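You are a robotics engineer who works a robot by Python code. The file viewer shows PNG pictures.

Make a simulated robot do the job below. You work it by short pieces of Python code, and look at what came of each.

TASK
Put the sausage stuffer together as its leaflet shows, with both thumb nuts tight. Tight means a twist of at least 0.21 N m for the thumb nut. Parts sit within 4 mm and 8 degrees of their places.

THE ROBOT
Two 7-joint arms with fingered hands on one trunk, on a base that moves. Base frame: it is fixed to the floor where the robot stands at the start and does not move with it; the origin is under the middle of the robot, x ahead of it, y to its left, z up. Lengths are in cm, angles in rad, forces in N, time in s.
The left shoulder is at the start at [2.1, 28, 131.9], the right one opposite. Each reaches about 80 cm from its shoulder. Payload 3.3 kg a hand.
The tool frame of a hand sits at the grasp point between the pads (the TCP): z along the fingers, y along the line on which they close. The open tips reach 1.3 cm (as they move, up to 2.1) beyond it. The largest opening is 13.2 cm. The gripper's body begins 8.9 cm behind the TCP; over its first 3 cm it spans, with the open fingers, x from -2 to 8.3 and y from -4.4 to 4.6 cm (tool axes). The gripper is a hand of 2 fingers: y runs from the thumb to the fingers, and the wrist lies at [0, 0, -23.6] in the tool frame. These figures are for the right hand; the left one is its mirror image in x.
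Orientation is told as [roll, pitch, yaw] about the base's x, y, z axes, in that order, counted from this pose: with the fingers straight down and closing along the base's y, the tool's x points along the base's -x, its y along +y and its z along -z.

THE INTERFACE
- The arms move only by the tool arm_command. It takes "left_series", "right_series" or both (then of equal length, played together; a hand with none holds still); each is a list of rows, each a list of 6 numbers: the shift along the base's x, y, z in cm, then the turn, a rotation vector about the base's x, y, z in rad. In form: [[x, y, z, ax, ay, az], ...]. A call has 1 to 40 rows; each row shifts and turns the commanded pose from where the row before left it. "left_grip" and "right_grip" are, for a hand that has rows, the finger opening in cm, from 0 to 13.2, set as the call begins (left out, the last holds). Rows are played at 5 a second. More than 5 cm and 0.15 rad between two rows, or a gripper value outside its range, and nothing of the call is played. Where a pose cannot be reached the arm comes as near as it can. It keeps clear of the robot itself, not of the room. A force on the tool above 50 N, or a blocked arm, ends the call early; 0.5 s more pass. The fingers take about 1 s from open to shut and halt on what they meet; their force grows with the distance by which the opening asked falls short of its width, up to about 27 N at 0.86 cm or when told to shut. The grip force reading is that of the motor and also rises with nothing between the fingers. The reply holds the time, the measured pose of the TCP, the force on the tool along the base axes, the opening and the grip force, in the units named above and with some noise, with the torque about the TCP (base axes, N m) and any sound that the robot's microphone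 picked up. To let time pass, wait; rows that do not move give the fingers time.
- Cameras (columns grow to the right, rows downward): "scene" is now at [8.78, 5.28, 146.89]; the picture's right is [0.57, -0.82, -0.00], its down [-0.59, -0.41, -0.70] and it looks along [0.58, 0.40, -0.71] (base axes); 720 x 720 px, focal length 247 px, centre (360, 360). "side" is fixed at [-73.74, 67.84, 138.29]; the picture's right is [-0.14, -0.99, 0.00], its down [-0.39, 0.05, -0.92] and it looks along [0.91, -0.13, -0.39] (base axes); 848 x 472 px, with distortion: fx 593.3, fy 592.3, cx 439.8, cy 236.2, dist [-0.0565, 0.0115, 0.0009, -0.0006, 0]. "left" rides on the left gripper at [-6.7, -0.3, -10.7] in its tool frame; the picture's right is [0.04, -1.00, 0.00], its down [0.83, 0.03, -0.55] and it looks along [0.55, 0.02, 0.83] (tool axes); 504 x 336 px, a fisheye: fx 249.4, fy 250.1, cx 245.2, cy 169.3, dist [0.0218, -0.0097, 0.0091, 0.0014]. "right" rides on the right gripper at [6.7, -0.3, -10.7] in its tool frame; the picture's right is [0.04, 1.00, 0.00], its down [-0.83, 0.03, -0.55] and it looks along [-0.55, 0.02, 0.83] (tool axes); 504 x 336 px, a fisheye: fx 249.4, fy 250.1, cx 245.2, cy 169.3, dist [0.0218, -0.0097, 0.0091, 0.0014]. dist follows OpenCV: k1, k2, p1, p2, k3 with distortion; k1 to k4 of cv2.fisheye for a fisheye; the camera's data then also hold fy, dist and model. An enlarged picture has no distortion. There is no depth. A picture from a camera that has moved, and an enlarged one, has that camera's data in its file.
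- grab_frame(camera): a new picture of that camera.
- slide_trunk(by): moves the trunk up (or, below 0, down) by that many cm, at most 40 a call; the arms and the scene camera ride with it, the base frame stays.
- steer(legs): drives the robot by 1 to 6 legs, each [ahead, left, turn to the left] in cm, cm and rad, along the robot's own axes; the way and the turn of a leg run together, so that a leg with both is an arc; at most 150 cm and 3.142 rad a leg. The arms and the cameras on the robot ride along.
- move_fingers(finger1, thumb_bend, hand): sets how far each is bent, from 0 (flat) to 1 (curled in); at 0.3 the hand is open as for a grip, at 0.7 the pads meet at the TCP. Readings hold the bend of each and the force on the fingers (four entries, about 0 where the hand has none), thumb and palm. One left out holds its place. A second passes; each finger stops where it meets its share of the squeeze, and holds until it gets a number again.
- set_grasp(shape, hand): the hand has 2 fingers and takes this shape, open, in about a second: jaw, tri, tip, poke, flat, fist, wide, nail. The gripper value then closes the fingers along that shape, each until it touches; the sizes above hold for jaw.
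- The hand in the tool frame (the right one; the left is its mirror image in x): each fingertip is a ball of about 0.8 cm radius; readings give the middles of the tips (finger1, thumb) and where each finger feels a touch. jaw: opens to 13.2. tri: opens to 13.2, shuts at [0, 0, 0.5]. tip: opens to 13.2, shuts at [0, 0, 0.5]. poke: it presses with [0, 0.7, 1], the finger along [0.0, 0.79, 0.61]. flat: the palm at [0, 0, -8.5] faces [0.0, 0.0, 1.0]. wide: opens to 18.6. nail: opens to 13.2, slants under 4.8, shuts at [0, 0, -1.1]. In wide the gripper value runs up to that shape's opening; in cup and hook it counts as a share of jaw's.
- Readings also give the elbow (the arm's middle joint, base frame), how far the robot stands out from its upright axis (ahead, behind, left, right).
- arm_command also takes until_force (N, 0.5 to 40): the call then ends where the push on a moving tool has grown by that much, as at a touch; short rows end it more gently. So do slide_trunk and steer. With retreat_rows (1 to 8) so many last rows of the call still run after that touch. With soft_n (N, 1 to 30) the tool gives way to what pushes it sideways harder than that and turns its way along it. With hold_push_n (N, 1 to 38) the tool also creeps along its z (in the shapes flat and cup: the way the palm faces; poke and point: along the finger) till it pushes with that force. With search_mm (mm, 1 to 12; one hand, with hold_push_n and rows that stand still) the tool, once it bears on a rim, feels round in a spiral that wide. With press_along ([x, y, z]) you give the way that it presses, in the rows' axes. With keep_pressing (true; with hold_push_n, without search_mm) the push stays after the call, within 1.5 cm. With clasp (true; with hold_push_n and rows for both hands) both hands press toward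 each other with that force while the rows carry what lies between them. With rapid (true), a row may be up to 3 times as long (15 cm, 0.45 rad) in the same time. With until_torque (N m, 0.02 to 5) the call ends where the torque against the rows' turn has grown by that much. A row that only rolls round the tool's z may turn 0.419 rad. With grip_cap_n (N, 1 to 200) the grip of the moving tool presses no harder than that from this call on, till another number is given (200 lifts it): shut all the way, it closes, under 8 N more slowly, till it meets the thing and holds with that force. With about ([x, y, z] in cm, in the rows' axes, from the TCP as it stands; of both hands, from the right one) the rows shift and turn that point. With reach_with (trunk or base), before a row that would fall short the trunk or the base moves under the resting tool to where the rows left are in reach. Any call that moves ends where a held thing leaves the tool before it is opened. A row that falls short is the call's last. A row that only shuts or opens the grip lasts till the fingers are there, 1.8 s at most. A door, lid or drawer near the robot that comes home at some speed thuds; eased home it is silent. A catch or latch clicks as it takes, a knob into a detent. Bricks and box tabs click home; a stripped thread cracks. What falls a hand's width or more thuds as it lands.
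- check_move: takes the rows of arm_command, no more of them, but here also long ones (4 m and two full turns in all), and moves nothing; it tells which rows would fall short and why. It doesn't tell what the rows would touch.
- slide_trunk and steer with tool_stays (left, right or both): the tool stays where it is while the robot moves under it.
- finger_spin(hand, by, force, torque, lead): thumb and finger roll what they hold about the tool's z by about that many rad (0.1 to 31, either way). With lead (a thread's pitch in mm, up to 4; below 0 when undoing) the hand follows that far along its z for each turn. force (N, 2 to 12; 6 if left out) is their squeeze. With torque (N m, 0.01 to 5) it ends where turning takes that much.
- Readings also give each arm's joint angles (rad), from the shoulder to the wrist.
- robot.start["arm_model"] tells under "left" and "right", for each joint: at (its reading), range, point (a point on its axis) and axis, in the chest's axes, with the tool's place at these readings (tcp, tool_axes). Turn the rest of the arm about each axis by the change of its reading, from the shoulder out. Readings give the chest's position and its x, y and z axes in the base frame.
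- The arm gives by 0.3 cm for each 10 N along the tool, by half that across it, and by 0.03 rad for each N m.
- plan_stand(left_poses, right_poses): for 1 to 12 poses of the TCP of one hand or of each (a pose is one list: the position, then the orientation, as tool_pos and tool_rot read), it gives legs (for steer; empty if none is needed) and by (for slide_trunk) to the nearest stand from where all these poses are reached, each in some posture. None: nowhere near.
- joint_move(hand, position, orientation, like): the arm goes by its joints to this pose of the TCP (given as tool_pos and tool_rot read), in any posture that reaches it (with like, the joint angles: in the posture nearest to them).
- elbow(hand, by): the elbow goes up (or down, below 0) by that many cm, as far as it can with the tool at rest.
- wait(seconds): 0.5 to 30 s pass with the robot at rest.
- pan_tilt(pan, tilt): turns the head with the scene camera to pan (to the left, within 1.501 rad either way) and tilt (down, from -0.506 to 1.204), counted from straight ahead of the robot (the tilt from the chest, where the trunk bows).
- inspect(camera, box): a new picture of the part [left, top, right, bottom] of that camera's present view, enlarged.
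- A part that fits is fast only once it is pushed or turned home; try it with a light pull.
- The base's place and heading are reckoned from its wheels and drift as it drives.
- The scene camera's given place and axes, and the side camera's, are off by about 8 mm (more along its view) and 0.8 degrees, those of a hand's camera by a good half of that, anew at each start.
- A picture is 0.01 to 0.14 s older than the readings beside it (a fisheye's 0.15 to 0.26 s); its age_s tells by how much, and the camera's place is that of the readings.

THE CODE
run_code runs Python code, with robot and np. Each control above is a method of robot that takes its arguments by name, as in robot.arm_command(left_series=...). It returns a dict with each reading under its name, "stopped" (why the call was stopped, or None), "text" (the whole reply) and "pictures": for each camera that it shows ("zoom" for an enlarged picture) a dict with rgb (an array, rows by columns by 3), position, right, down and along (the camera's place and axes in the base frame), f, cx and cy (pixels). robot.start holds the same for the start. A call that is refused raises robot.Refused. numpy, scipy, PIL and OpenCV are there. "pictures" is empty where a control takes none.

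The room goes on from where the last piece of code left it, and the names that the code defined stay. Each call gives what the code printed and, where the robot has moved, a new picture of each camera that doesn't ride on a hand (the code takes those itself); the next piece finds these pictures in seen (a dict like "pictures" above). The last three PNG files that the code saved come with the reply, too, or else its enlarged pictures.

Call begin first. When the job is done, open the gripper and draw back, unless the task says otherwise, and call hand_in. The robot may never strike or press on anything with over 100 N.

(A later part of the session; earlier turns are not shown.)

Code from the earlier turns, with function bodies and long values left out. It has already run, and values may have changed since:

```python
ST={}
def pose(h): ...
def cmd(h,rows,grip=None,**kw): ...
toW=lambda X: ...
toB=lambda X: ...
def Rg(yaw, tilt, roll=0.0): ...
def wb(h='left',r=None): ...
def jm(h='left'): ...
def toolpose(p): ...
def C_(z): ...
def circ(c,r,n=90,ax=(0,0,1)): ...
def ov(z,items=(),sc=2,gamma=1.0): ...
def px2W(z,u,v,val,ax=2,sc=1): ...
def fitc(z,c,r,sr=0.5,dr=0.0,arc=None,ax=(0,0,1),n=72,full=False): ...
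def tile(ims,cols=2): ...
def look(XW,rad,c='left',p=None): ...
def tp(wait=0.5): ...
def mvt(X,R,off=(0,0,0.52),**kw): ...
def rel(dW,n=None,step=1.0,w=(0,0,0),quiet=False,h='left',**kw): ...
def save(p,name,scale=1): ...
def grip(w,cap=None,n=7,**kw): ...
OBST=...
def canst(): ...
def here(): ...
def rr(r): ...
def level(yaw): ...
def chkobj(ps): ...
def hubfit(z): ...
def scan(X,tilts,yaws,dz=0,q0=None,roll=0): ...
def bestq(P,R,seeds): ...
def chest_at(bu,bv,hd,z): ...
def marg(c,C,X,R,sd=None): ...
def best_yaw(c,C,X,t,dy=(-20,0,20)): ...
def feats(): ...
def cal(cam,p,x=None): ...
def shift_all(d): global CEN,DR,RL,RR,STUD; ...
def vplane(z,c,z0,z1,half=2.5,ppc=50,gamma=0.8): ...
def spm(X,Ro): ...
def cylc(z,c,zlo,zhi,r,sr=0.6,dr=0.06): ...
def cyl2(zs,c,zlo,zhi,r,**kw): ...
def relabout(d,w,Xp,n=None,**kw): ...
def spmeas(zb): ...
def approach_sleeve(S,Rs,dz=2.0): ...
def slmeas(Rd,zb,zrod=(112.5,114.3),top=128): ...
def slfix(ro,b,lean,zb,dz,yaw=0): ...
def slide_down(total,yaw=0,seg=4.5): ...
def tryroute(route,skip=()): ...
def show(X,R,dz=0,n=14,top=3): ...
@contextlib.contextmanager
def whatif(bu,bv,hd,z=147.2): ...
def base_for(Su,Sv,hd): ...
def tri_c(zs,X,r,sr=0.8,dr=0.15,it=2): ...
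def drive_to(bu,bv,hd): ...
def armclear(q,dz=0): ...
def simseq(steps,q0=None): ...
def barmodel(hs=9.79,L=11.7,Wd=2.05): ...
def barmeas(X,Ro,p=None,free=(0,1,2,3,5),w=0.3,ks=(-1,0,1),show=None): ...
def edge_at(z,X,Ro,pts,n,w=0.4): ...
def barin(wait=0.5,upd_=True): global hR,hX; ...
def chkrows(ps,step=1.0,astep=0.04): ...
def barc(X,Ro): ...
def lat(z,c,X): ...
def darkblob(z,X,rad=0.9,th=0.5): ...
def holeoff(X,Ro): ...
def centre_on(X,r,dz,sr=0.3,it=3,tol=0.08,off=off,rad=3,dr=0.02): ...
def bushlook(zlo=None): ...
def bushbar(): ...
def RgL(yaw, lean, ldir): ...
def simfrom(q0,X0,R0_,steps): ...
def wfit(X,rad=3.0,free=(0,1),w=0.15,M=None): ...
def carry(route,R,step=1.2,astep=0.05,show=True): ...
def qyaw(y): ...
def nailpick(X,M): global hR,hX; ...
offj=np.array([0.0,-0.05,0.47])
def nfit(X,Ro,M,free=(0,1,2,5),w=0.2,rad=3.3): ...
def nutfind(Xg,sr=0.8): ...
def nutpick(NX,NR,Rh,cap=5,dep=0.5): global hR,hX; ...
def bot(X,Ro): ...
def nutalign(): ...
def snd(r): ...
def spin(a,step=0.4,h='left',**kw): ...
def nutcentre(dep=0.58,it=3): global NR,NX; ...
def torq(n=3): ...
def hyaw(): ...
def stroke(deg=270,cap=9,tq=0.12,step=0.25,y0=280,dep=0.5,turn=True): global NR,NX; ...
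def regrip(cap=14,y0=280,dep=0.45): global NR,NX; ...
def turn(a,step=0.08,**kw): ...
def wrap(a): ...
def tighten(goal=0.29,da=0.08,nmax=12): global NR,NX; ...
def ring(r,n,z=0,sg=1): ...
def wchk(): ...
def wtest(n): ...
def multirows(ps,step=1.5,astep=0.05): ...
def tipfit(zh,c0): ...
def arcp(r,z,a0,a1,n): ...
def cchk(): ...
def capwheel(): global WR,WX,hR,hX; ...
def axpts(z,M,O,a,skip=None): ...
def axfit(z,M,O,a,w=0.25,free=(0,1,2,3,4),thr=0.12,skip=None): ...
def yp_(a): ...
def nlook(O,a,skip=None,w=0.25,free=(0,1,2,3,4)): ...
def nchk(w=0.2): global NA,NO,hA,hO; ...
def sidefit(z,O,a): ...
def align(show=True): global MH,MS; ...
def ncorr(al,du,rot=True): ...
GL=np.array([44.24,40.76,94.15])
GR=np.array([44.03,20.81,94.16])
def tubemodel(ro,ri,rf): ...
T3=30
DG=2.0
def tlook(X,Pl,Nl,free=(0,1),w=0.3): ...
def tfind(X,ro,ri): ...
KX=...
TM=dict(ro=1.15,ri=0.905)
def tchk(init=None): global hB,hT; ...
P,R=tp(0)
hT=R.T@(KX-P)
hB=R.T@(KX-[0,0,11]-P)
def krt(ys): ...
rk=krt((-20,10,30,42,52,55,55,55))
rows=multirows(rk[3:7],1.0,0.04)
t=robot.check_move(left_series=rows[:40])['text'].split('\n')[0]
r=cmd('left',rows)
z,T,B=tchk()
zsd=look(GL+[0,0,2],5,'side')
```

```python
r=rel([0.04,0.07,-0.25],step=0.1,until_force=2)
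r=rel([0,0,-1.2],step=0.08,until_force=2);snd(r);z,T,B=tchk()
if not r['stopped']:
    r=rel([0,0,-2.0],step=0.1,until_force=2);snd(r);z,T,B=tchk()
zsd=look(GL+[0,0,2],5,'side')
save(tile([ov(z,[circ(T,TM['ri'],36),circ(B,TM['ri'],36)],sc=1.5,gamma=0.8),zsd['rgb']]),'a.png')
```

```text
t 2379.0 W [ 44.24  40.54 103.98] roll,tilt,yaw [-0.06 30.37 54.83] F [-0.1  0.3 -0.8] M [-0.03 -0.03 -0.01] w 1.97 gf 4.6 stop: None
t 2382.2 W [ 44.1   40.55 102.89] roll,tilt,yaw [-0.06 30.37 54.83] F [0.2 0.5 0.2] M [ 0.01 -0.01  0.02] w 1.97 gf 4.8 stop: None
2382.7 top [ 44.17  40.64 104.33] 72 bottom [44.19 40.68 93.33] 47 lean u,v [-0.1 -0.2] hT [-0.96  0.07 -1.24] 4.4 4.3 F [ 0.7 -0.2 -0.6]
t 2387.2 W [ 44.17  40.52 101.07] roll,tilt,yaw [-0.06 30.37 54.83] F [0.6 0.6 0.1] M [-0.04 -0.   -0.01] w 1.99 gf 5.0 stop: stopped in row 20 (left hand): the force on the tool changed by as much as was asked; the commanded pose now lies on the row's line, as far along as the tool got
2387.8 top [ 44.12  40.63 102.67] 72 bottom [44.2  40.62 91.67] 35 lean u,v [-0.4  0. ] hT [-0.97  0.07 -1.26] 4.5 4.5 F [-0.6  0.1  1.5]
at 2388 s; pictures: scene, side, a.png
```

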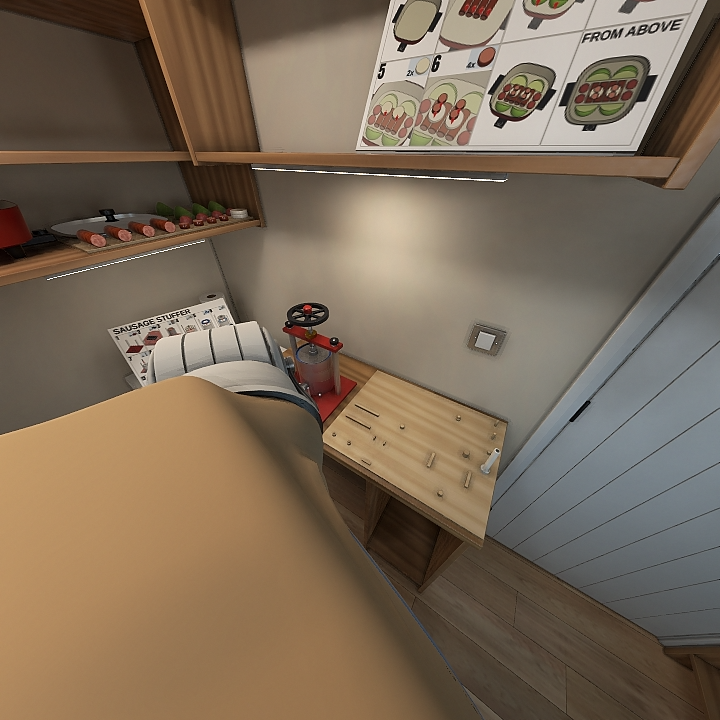

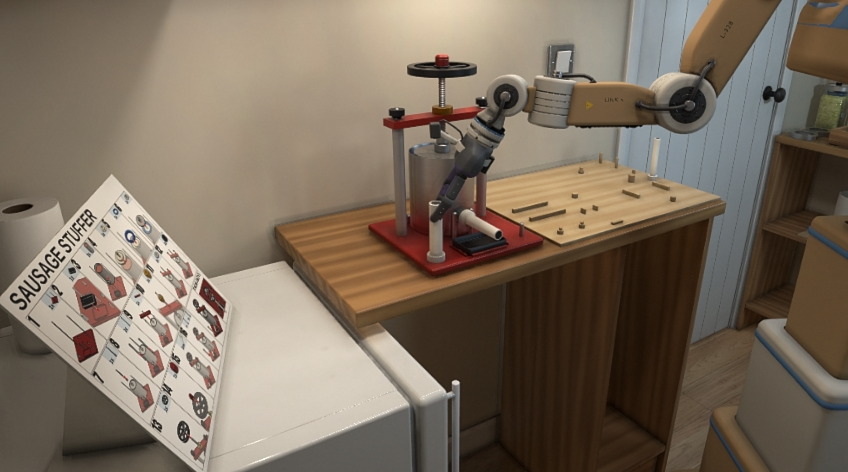

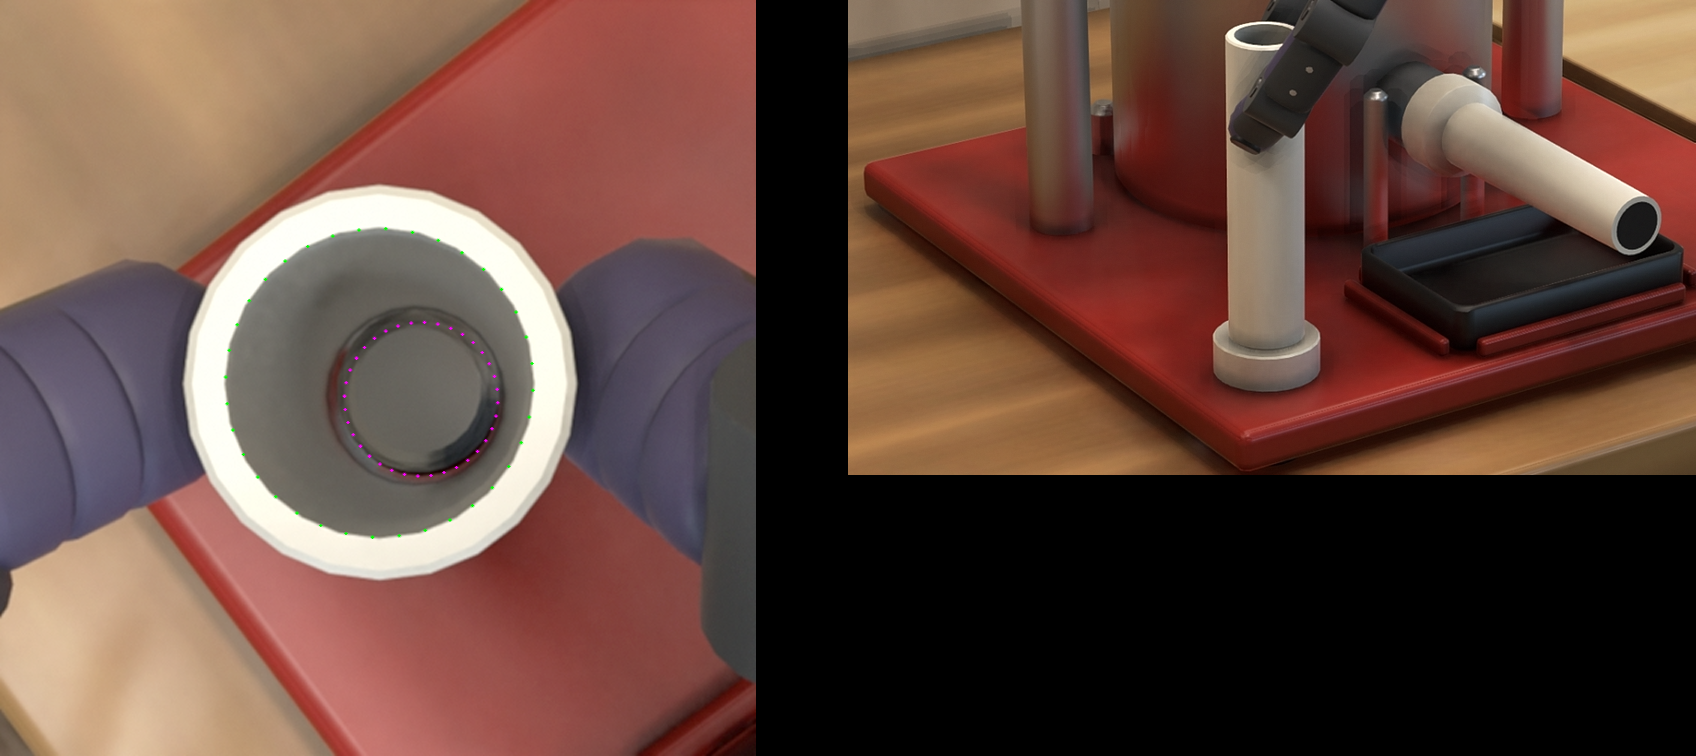

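```python
grip(3.8,n=6)
r=rel([0,0,5.8],step=0.6,until_force=2.5)
OBST['nzK']=((44.2,40.7),1.3,102.7);OBST['nzT']=((55.93,-33.39),0.8,101.8)
TT=np.array([55.93,-33.39,101.72]);T4=29;Rt=Rg(-48,T4)
bk=[(np.array(p,float),Rg(y,T3)) for p,y in [((43.8,36,107.4),52),((43.8,27,107.4),42),((44.5,19,107.),30),((49,6,105),10),((55,-12,105.5),-20)]]+[(TT+[-0.2,0.2,4],Rt)]
simseq([(x,R,0) for x,R in bk]+[(TT-[0,0,1.5],Rt,0)])
if chkrows(bk,2.2,0.09):
    carry(bk,None,step=2.2,astep=0.09)
    grip(3.0,n=4)
    z,TT,n,P,R=tfind(TT,0.75,0.5);print(TT,n,fitc(z,TT,0.5,sr=0.05,dr=0.04),fitc(z,TT,0.75,sr=0.05,dr=0.04),toW(C_(z)['position']))
    save(tile([ov(z,[circ(TT,0.5,30),circ(TT,0.75,30)],sc=1.3,gamma=0.7),look(GL+[0,0,3],6,'side')['rgb']]),'a.png')
```

```text
t 2389.9 W [ 44.08  40.68 101.1 ] roll,tilt,yaw [-0.06 30.37 54.83] F [ 0.5  0.9 -0.7] M [ 0.01  0.01 -0.02] w 3.77 gf 0.0 stop: None
  fingers [0.0, 0.0, 0.0, 0.1, 0.0, 0.0] [[0.07, 2.68, 0.54], [0.0, -2.62, 0.5]]
t 2392.7 W [ 44.06  40.47 107.05] roll,tilt,yaw [-0.06 30.37 54.83] F [0.8 0.7 0.9] M [-0.01  0.   -0.03] w 3.77 gf 0.1 stop: None
[ 43.8  36.  107.4] 0 [ 0.    0.27  1.44  1.7  -0.19 -1.45  1.78] m 0.56 (7.7, 'wheel') elbow [ 19.33   7.47 120.07]
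[ 43.8  27.  107.4] 0 [ 0.06  0.05  1.41  1.97 -0.31 -1.51  1.73] m 0.45 (8.1, 'wheel') elbow [ 17.56   1.08 118.48]
[ 44.5  19.  107. ] 0 [ 0.17 -0.13  1.46  2.12 -0.58 -1.52  1.73] m 0.27 (11.2, 'wheel') elbow [ 17.39  -4.8  118.56]
[ 49.   6. 105.] 0 [ 0.   -0.1   1.04  2.07 -0.91 -1.43  2.17] m 0.23 (14.6, 'bar0') elbow [ 14.45  -2.59 118.13]
[ 55.  -12.  105.5] 0 [ 0.15  0.03  0.55  1.82 -0.91 -1.41  2.14] m 0.31 (17.6, 'bar0') elbow [ 20.49  -2.87 118.99]
[ 55.73 -33.19 105.72] 0 [ 0.54  0.14 -0.09  1.28 -0.86 -1.19  2.22] m 0.45 (14.3, 'nzT') elbow [ 30.28  -6.99 124.11]
[ 55.93 -33.39 100.22] 0 [ 0.55  0.2  -0.29  1.1  -0.64 -0.96  2.16] m 0.57 (9.2, 'nzT') elbow [ 30.81  -5.91 124.27]
38 rows: every row is in reach
t 2393.9 W [ 43.81  36.03 107.34] roll,tilt,yaw [-0.11 29.79 52.25] F [-0.1  0.5 -0.7] M [-0.01  0.02 -0.01] w 3.77 gf 0.0 stop: None
q [ 0.01  0.26  1.45  1.71 -0.17 -1.45  1.75] margin [1.16 0.67 1.11 0.8  1.29 0.56 1.25] elbow [ 19.64   7.02 120.21] chest z 147.22
t 2396.0 W [ 43.69  27.05 107.19] roll,tilt,yaw [ 0.06 29.97 42.06] F [0.1 0.4 0.1] M [-0.01  0.01  0.02] w 3.77 gf 0.1 stop: None
q [ 0.07  0.03  1.41  1.99 -0.23 -1.51  1.66] margin [1.22 0.43 1.16 0.53 1.24 0.5  1.34] elbow [ 17.36   0.7  118.58] chest z 147.19
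t 2397.3 W [ 44.48  18.87 107.14] roll,tilt,yaw [ 0.34 30.19 29.97] F [ 0.7  0.3 -0.3] M [-0.03 -0.05 -0.02] w 3.77 gf 0.1 stop: None
q [ 0.12 -0.15  1.38  2.14 -0.39 -1.51  1.62] margin [1.27 0.25 1.18 0.37 1.08 0.5  1.38] elbow [ 16.08  -4.67 118.37] chest z 147.34
t 2399.1 W [ 48.96   6.14 105.02] roll,tilt,yaw [-0.4  29.85 10.26] F [ 0.5  0.6 -0.3] M [-0.07 -0.   -0.01] w 3.77 gf 0.2 stop: None
q [-0.02 -0.18  0.98  2.1  -0.44 -1.43  1.74] margin [1.14 0.22 1.59 0.41 1.03 0.58 1.26] elbow [ 13.    -4.14 118.27] chest z 147.34
t 2401.4 W [ 55.08 -11.99 105.37] roll,tilt,yaw [  0.29  29.91 -20.45] F [-1.  -0.3  0.8] M [-0.    0.02 -0.01] w 3.77 gf 0.1 stop: None
q [ 0.12 -0.05  0.52  1.87 -0.47 -1.43  1.71] margin [1.27 0.35 2.05 0.64 0.99 0.58 1.29] elbow [ 18.53  -4.19 118.92] chest z 147.3
t 2404.4 W [ 55.68 -33.1  105.69] roll,tilt,yaw [ -0.23  28.99 -47.78] F [ 0.3 -0.7  0.2] M [ 0.03 -0.01 -0.03] w 3.77 gf 0.1 stop: None
q [ 0.45 -0.04  0.09  1.39 -0.47 -1.33  1.69] margin [1.6  0.36 2.48 1.12 1.   0.68 1.31] elbow [ 26.08  -9.49 122.24] chest z 147.37
t 2405.8 W [ 55.67 -33.1  105.68] roll,tilt,yaw [ -0.23  28.99 -47.78] F [0.  0.8 0.1] M [-0.02  0.01  0.  ] w 2.88 gf 0.1 stop: None
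  fingers [0.0, 0.1, 0.0, 0.1, 0.0, 0.0] [[0.03, 2.34, 0.59], [-0.01, -2.32, 0.52]]
[ 56.   -33.49 101.72] (39, 36) (array([ 55.99, -33.48, 101.72]), 0.51, 68) (array([ 55.99, -33.48, 101.72]), 0.76, 59) [ 55.58 -33.59 118.12]
at 2406 s; pictures: scene, side, a.png
```

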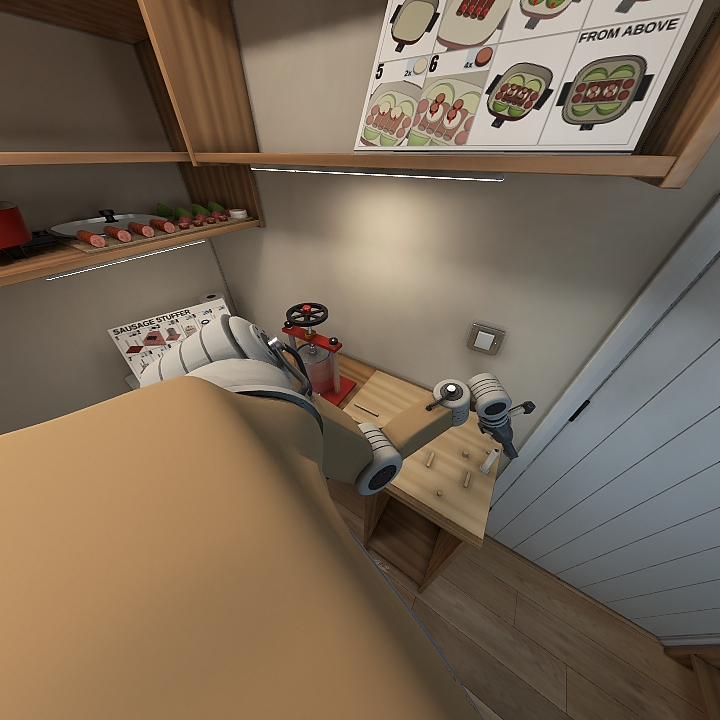

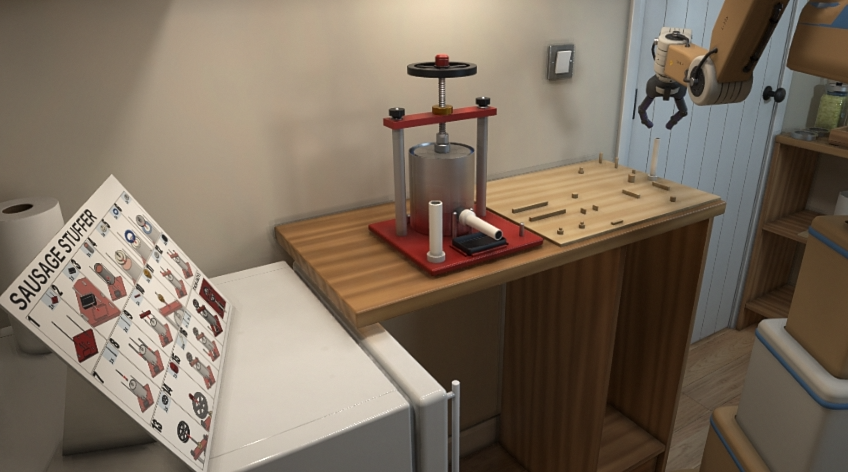

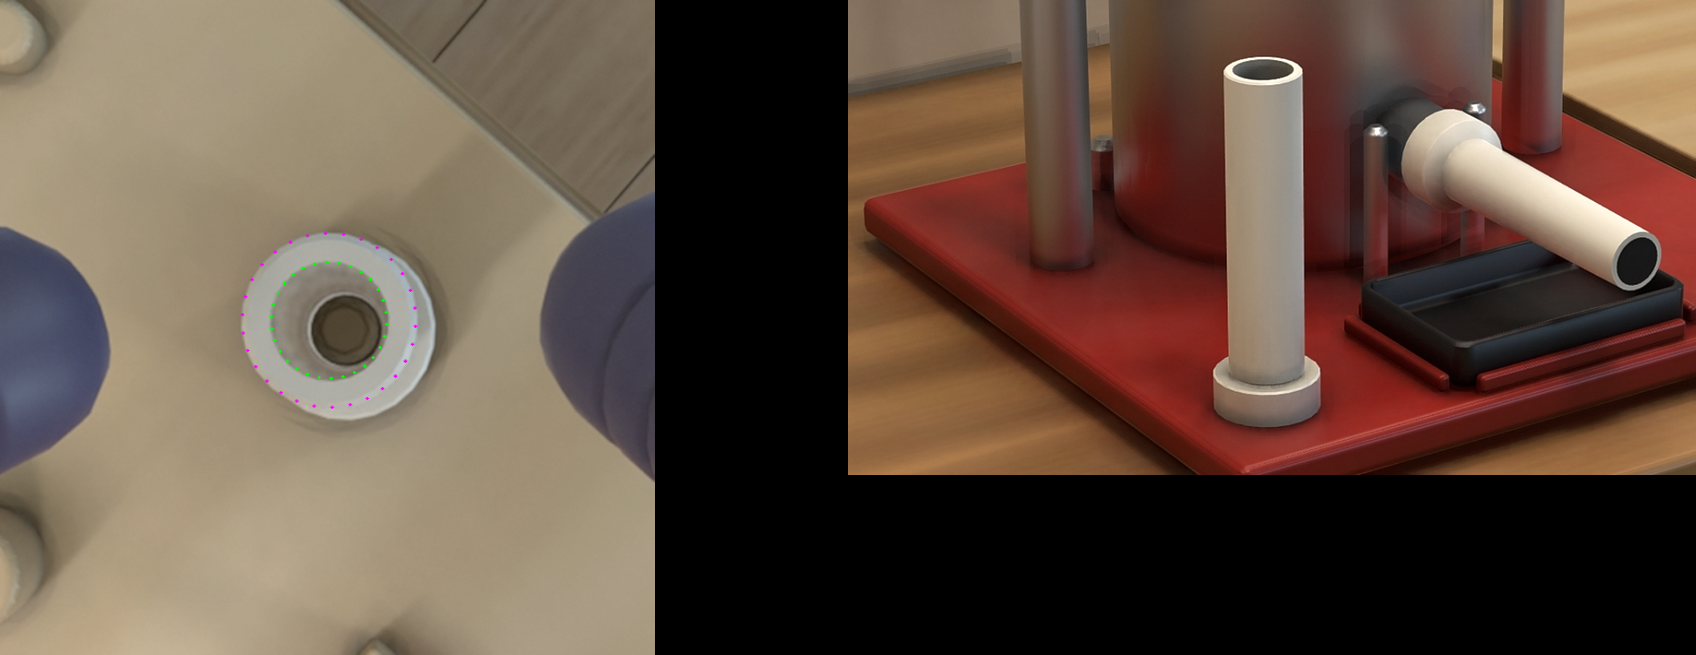

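```python
TM=dict(ro=0.755,ri=0.505)
mvt(TT+[0,0,0.8],Rt,off=offj,step=0.7,astep=0.03,until_force=2.5)
z,TT,n,P,R=tfind(TT,0.755,0.505);d=TT-[0,0,DG]-(P+R@offj);print(TT,n,d)
r=rel(d,step=0.3,until_force=2)
for i in range(4):
    z,TT,n,P,R=tfind(TT,0.755,0.505);d=TT-[0,0,DG]-(P+R@offj);print(TT,n,d)
    if np.abs(d[:2]).max()<0.05 or i==3: break
    rel(np.r_[d[:2],0],step=0.15,until_force=2,quiet=True)
r=grip(0.0,cap=4.5,n=9);print(r['left_touch'])
P,R=tp(0);hT=R.T@(TT-P);hB=R.T@(TT-[0,0,11]-P)
z,T,B=tchk()
r=rel([0,0,1.5],step=0.15,until_force=3);z,T,B=tchk()
if not r['stopped']:
    r=rel([0,0,2.0],step=0.2,until_force=3);z,T,B=tchk()
save(tile([ov(z,[circ(T,TM['ri'],36),circ(B,TM['ri'],36)],sc=1.3,gamma=0.7),look(T-[0,0,7],6,'side')['rgb']]),'a.png')
```

```text
t 2407.8 W [ 55.95 -33.44 103.  ] roll,tilt,yaw [ -0.17  29.05 -47.9 ] F [-0.7 -0.5 -0.2] M [-0.03  0.01  0.  ] w 2.88 gf 0.0 stop: None
[ 55.95 -33.43 101.72] (46, 58) [-0.1   0.22 -2.81]
t 2410.6 W [ 55.82 -33.12 100.16] roll,tilt,yaw [ -0.11  29.05 -47.73] F [-0.7  0.2 -0.5] M [-0.03 -0.04  0.  ] w 2.88 gf 0.2 stop: None
[ 56.   -33.35 101.72] (72, 57) [ 0.11 -0.14  0.12]
[ 55.89 -33.36 101.72] (69, 65) [-0.07 -0.05 -0.01]
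[ 55.97 -33.58 101.72] (72, 43) [0.01 0.06 0.07]
[ 55.98 -33.58 101.72] (72, 45) [0.01 0.06 0.07]
t 2417.0 W [ 55.87 -33.13 100.19] roll,tilt,yaw [ -0.11  29.05 -47.73] F [-0.1  0.5  0.1] M [ 0.   -0.02 -0.01] w 1.08 gf 4.5 stop: None
  fingers [4.1, 0.0, 0.0, 0.1, 4.3, 0.1] [[-0.02, 1.4, 0.49], [0.0, -1.3, 0.41]]
[[0.19, 0.83, 0.36], [0.12, -0.67, 0.44]]
2417.6 top [ 56.02 -33.62 101.04] 18 bottom [ 55.92 -33.32  90.04] 37 lean u,v [ 0.5 -1.6] hT [-0.89 -0.18 -0.64] 4.1 4.3 F [0.1 0.4 0.7]
t 2419.8 W [ 55.81 -33.36 101.46] roll,tilt,yaw [ -0.11  29.05 -47.73] F [ 0.9  0.  -0.4] M [-0.02  0.02 -0.02] w 1.08 gf 4.6 stop: None
2420.4 top [ 56.03 -33.78 101.9 ] 20 bottom [ 56.08 -33.51  90.9 ] 32 lean u,v [-0.2 -1.4] hT [-0.55 -0.21 -0.11] 4.1 4.2 F [-0.4 -0.5 -0.4]
t 2422.7 W [ 55.9  -33.3  103.66] roll,tilt,yaw [ -0.11  29.05 -47.73] F [ 0.4  0.  -0.6] M [ 0.01 -0.02  0.01] w 1.08 gf 4.4 stop: None
2423.2 top [ 55.76 -33.57 104.59] 20 bottom [ 55.86 -33.47  93.59] 33 lean u,v [-0.5 -0.5] hT [-0.54 -0.16 -0.67] 4.1 4.2 F [0.  0.5 0.5]
at 2423 s; pictures: scene, side, a.png
```

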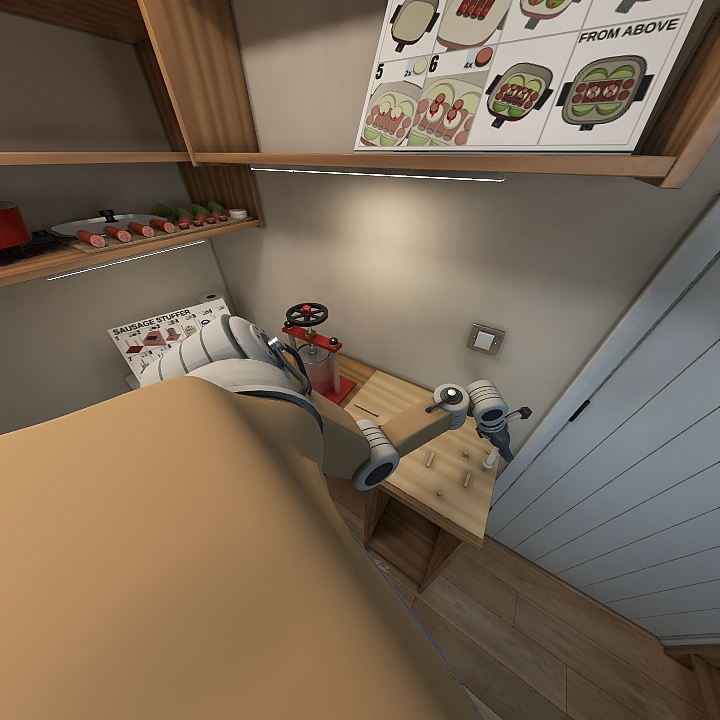

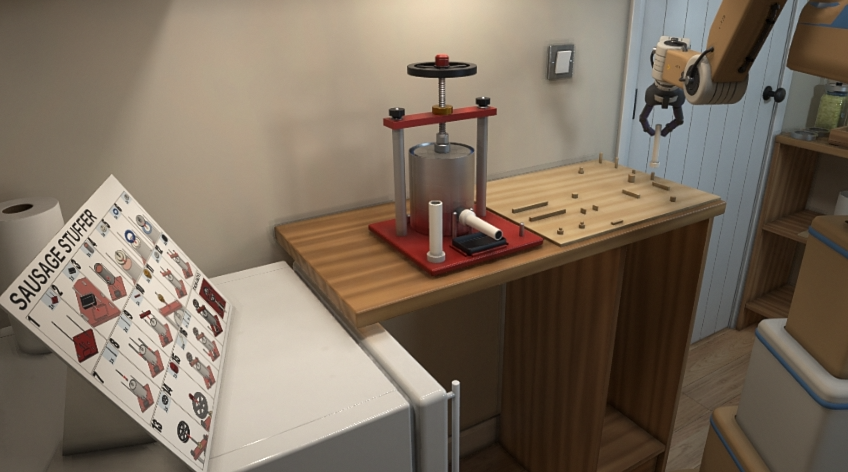

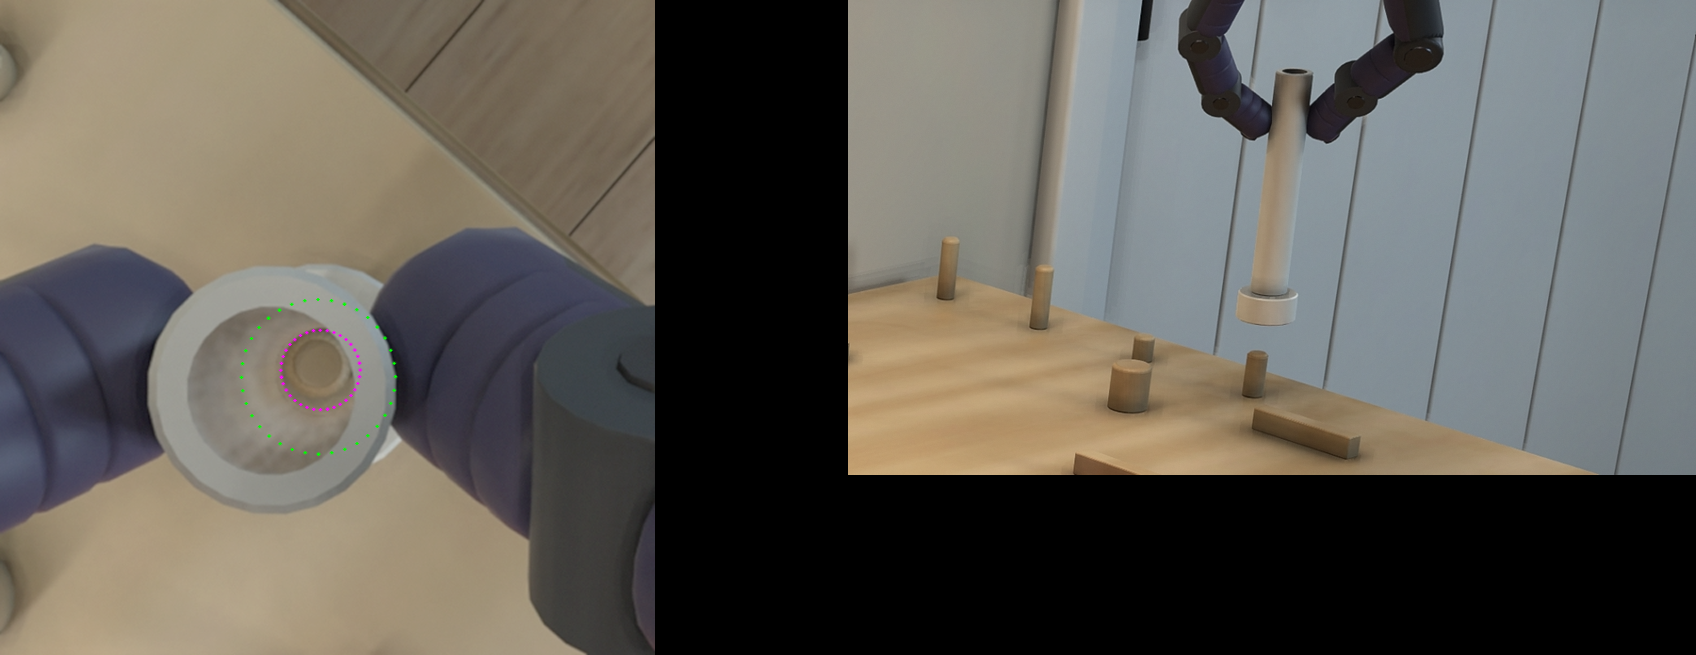

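```python
import inspect as _i
print(pose('left')); print(hT,hB,TM)
```

```text
(array([ 64.67,  -7.34, 103.65]), array([[-0.8 ,  0.4 ,  0.44],
       [ 0.35,  0.92, -0.19],
       [-0.49, -0.  , -0.87]]))
[-0.54 -0.16 -0.67] [4.8  0.03 8.95] {'ro': 0.755, 'ri': 0.505}
at 2423 s; pictures: none, as the robot has not moved
```

```python
P,R=tp(0.5);print(P,R.round(3))
hT=np.array([-0.92,0.07,-1.27]);T=P+R@hT;print(T)
z=look(T,2.2)
c=fitc(z,T,0.505,sr=0.2,dr=0.03);print(c)
c2=fitc(z,c[0],0.755,sr=0.05,dr=0.03);print(c2)
```

```text
[ 55.78 -33.34 103.74] [[-0.59  0.74  0.32]
 [ 0.65  0.67 -0.36]
 [-0.48 -0.   -0.88]]
[ 55.96 -33.43 105.29]
(array([ 55.93, -33.32, 105.29]), 0.517, 71)
(array([ 55.93, -33.32, 105.29]), 0.765, 66)
at 2424 s; pictures: scene, side, 4902_zoom.png
```

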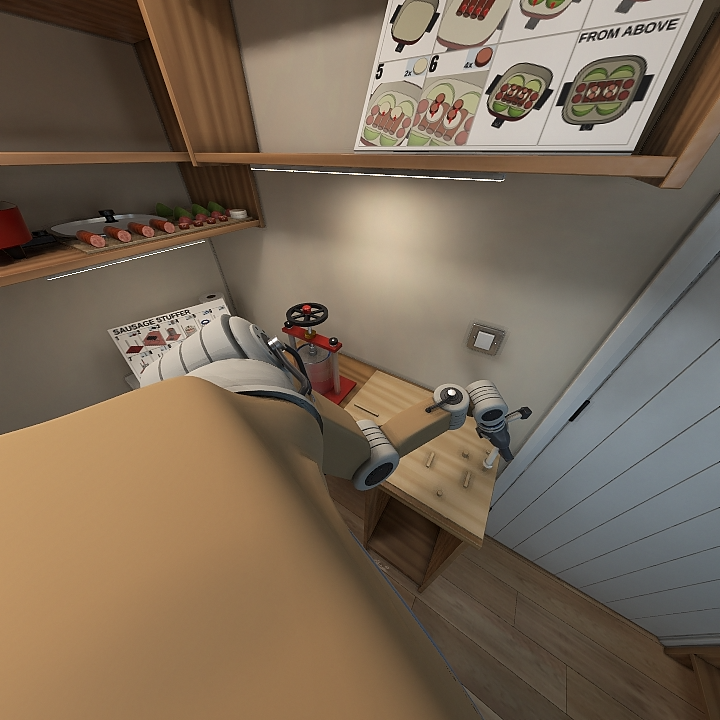

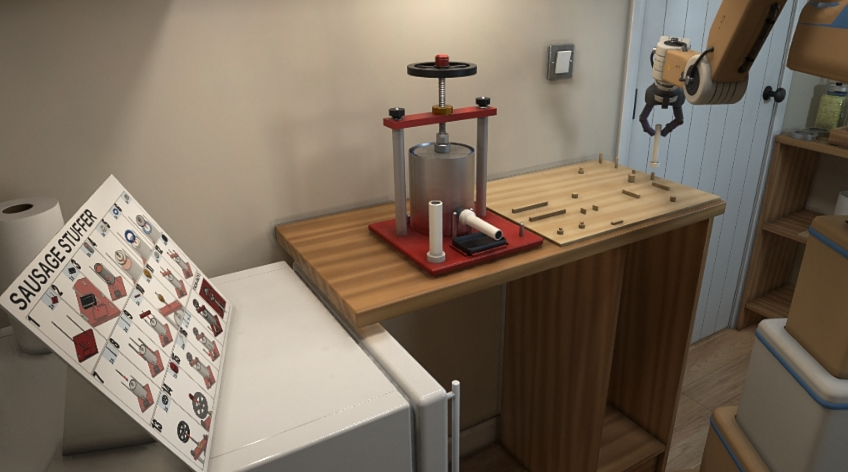

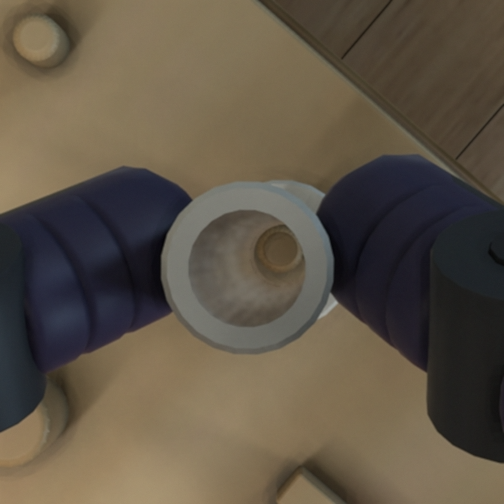

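```python
Cc=toW(C_(z)['position']);T=Cc+(c[0]-Cc)*0.505/c[1];print(Cc,T)
B=px2W(z,281,249,T[2]-11);b=fitc(z,B,0.505,sr=0.15,dr=0.03);print(B,b)
B=b[0]
hT=R.T@(T-P);hB=R.T@(B-P);print(hT,hB,np.degrees((T-B)[:2]/11))
save(ov(z,[circ(T,0.505,40),circ(B,0.505,40),circ(B,1.23,40)],sc=1.5),'a')
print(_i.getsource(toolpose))
```

```text
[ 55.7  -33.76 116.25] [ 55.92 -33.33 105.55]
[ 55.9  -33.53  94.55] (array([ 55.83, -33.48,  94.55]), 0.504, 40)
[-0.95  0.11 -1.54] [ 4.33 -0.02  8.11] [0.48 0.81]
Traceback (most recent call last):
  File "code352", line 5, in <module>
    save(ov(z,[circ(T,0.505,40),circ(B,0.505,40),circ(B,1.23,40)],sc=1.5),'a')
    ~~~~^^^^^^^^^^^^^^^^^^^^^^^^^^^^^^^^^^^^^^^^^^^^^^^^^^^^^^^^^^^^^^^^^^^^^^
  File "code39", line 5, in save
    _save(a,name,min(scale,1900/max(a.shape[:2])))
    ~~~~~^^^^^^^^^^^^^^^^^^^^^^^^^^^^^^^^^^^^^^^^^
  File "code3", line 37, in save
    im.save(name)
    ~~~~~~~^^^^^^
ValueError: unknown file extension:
at 2424 s; pictures: none, as the robot has not moved
```

```python
route=[((55,-12,104.5),Rg(-20,29))]
rows=multirows(route,1.2,0.04);print(len(rows))
t=robot.check_move(left_series=rows)['text'].split('\n')[0];print(t)
if 'every row' in t:
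    r=cmd('left',rows);wb('left',r)
    z,T,B=tchk()
```

```text
18
every row is in reach
t 2427.7 W [ 55.01 -11.94 104.52] roll,tilt,yaw [  0.52  29.05 -20.63] F [ 0.4 -0.7  0.3] M [-0.01 -0.02  0.02] w 1.09 gf 4.2 stop: None
2428.2 top [ 55.19 -11.83 106.14] 72 bottom [ 55.22 -11.86  95.14] 43 lean u,v [-0.1  0.2] hT [-0.91  0.12 -1.49] 4.1 4.1 F [-0.8  1.  -0.4]
at 2428 s; pictures: scene, side, 4909_zoom.png
```

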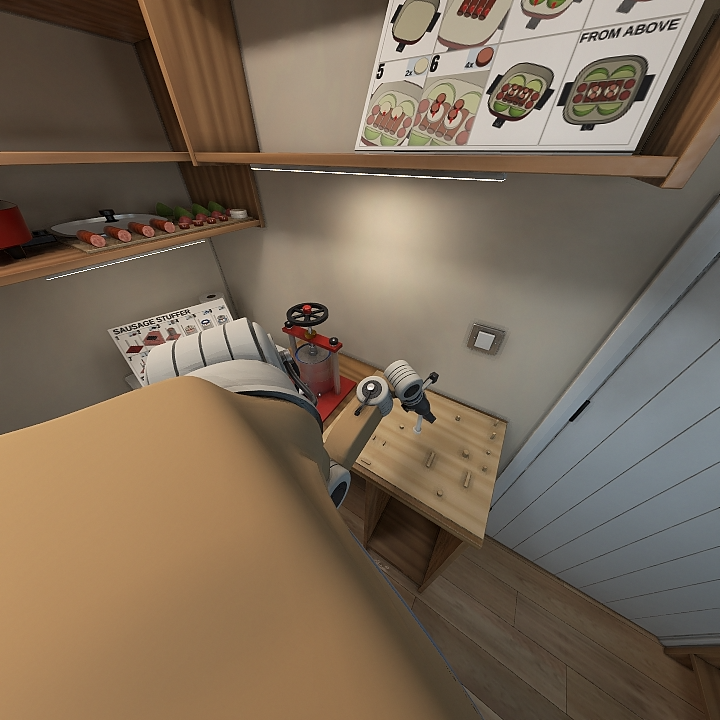

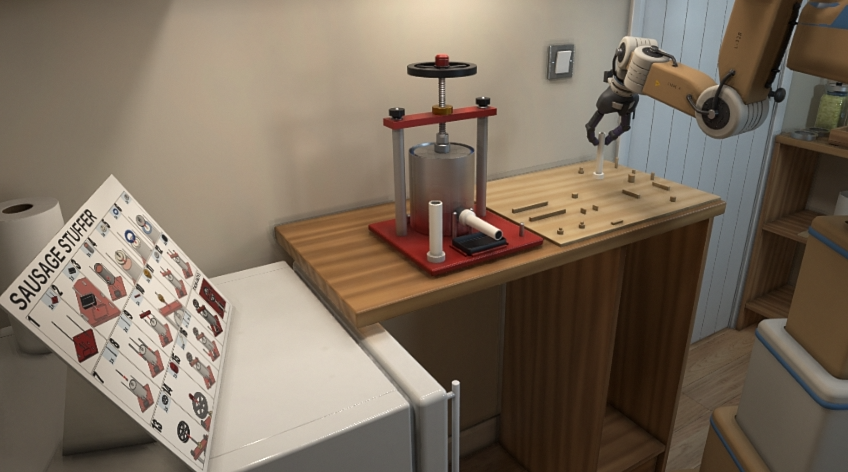

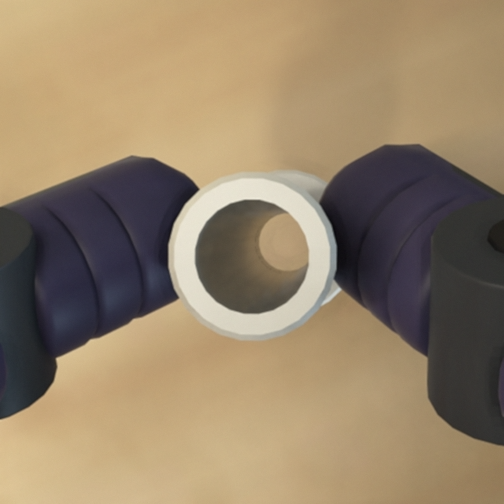

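```python
Rt=Rg(30,29)
Pt=np.array([GR[0],GR[1],95.1])-Rt@hB if False else None
# tool axes in W
RW=np.array([toW(Rt[:,k]) for k in range(3)]).T
Pt=np.array([GR[0],GR[1],95.1])-RW@hB;print(Pt)
route=[((49,6,104.6),Rg(10,29)),(Pt,Rt)]
rows=multirows(route,1.2,0.04);print(len(rows))
t=robot.check_move(left_series=rows)['text'].split('\n')[0];print(t)
if 'every row' in t and len(rows)<=40:
    r=cmd('left',rows);wb('left',r)
    z,T,B=tchk()
    zs=look(GR+[0,0,3],6,'side')
```

```text
[ 43.92  20.76 104.35]
255
Traceback (most recent call last):
  File "code354", line 8, in <module>
    t=robot.check_move(left_series=rows)['text'].split('\n')[0];print(t)
      ~~~~~~~~~~~~~~~~^^^^^^^^^^^^^^^^^^
Refused: the rows must be a list of 1 to 40 entries
at 2428 s; pictures: none, as the robot has not moved
```

```python
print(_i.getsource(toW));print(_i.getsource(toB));print(RW)
import re
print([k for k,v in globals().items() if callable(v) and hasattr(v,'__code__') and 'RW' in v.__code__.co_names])
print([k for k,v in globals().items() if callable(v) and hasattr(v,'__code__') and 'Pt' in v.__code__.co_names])
```

```text
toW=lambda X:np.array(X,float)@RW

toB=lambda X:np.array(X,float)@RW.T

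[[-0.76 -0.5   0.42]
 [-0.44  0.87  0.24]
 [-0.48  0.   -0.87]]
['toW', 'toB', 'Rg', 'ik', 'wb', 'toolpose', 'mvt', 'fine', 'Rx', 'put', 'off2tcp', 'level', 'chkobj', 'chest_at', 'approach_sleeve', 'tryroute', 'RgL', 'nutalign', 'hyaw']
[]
at 2428 s; pictures: none, as the robot has not moved
```

```python
RtW=RW.copy();RW=Rt@RtW.T;print(RW,np.arctan2(RW[1,0],RW[0,0]))
assert abs(np.arctan2(RW[1,0],RW[0,0])-0.424)<0.002 and abs(RW[2,2]-1)<1e-9
print(toW(pose('left')[0]), np.abs(Rg(30,29)-Rt).max())
route=[((49,6,104.6),Rg(10,29)),(Pt,Rt)]
rows=multirows(route,1.2,0.04);print(len(rows))
t=robot.check_move(left_series=rows)['text'].split('\n')[0];print(t)
if 'every row' in t and len(rows)<=40:
    r=cmd('left',rows);wb('left',r)
    z,T,B=tchk()
    zs=look(GR+[0,0,3],6,'side')
```

```text
[[ 0.91 -0.41  0.  ]
 [ 0.41  0.91  0.  ]
 [ 0.    0.    1.  ]] 0.4239999999999998
[ 55.01 -11.96 104.52] 3.3306690738754696e-16
30
every row is in reach
t 2434.6 W [ 44.12  20.7  104.31] roll,tilt,yaw [-0.34 29.11 30.42] F [0.7 0.3 0.2] M [-0.03  0.01  0.01] w 1.09 gf 4.4 stop: None
2435.1 top [ 44.06  20.76 105.97] 72 bottom [44.12 20.77 94.97] 19 lean u,v [-0.3 -0.1] hT [-0.91  0.12 -1.5 ] 3.9 4.0 F [ 1.2  0.2 -0.5]
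at 2435 s; pictures: scene, side, 4916_zoom.png, 4918_zoom.png
```

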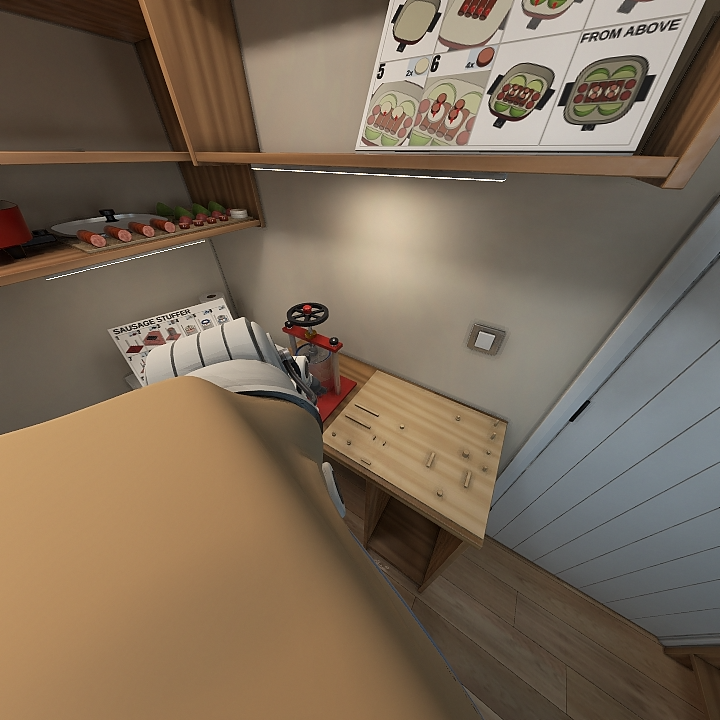

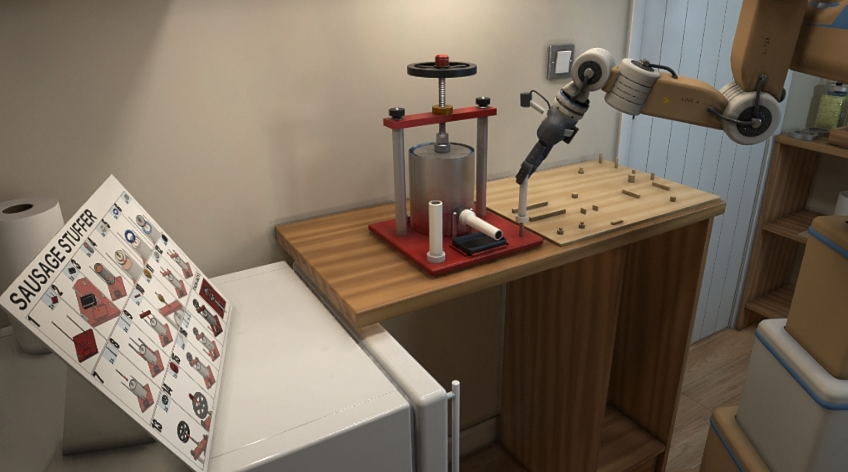

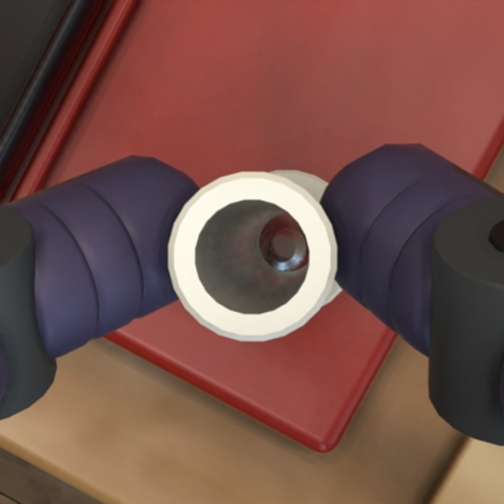

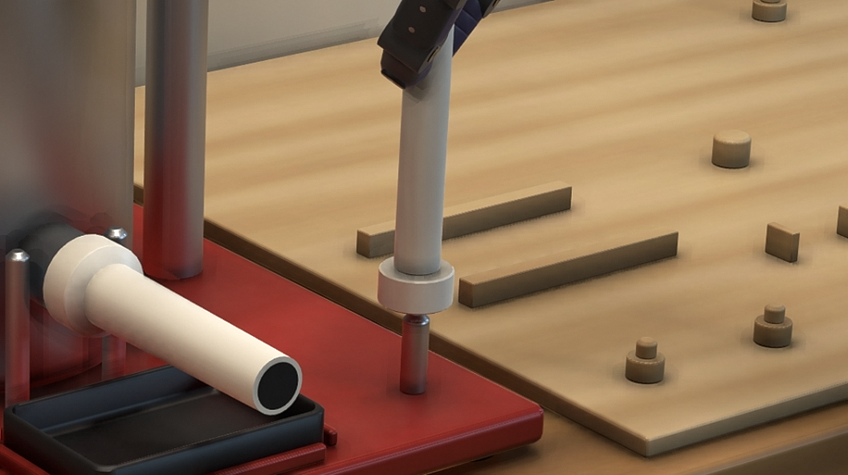

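```python
Gp=px2W(z,283,246,94.16);g=fitc(z,Gp,0.24,sr=0.1,dr=0.04);print(Gp,g,B)
save(ov(z,[circ(g[0],g[1],24),circ(B,0.505,40)],sc=3)[500:1000,600:1100],'a.png',1.5)
```

```text
[44.12 20.69 94.16] (array([44.08, 20.69, 94.16]), 0.243, 57) [44.12 20.77 94.97]
at 2435 s; pictures: a.png
```

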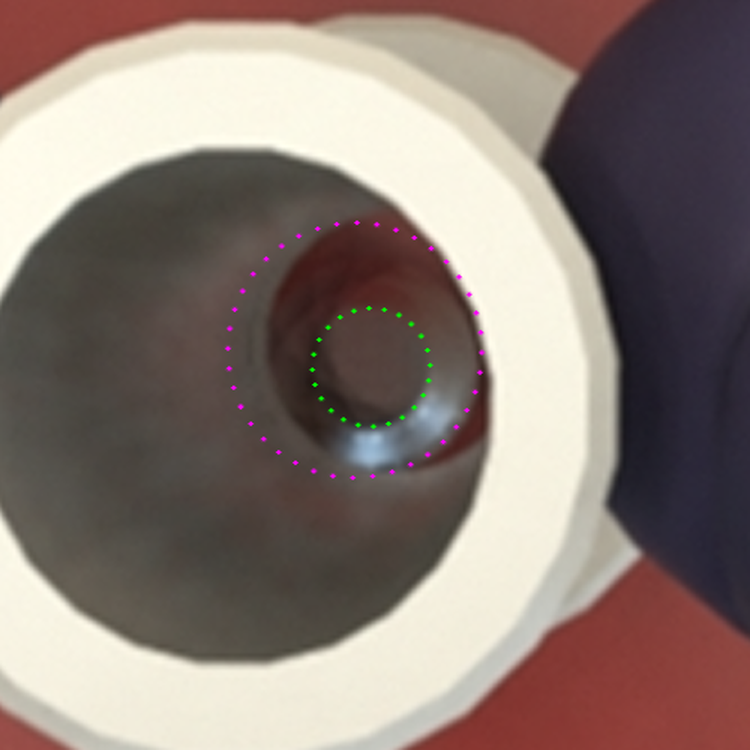

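```python
Bo=px2W(z,287.5,242,94.97);Gp=px2W(z,283.5,246,94.16);d=Gp-Bo;print(Bo,Gp,d)
P,R=tp(0);hB=R.T@(Bo-P)
rel([d[0],d[1],-0.3],n=2)
r=rel([0,0,-1.5],step=0.08,until_force=2)
P,R=tp(0.5);T=P+R@hT;z=look(T,2.2);c=fitc(z,T,0.505,sr=0.15,dr=0.03);print(P,T,c,ST['left_finger forces'])
zs=look(GR+[0,0,3],6,'side')
```

```text
[44.23 20.64 94.97] [44.12 20.68 94.16] [-0.11  0.04 -0.81]
t 2436.0 W [ 44.1   20.77 103.97] roll,tilt,yaw [-0.23 29.11 30.42] F [-0.4  0.2  0.7] M [-0.01 -0.01 -0.  ] w 1.09 gf 4.7 stop: None
t 2440.6 W [ 44.01  20.71 102.45] roll,tilt,yaw [-0.23 29.11 30.42] F [ 0.4 -0.3 -0.1] M [-0.01  0.03  0.01] w 1.09 gf 4.8 stop: None
[ 44.07  20.68 102.31] [ 44.06  20.82 104.05] (array([ 44.05,  20.82, 104.05]), 0.505, 72) [3.9, 0.1, 0.0, 0.1, 4.0, 0.1]
at 2441 s; pictures: scene, side, 4926_zoom.png, 4928_zoom.png
```

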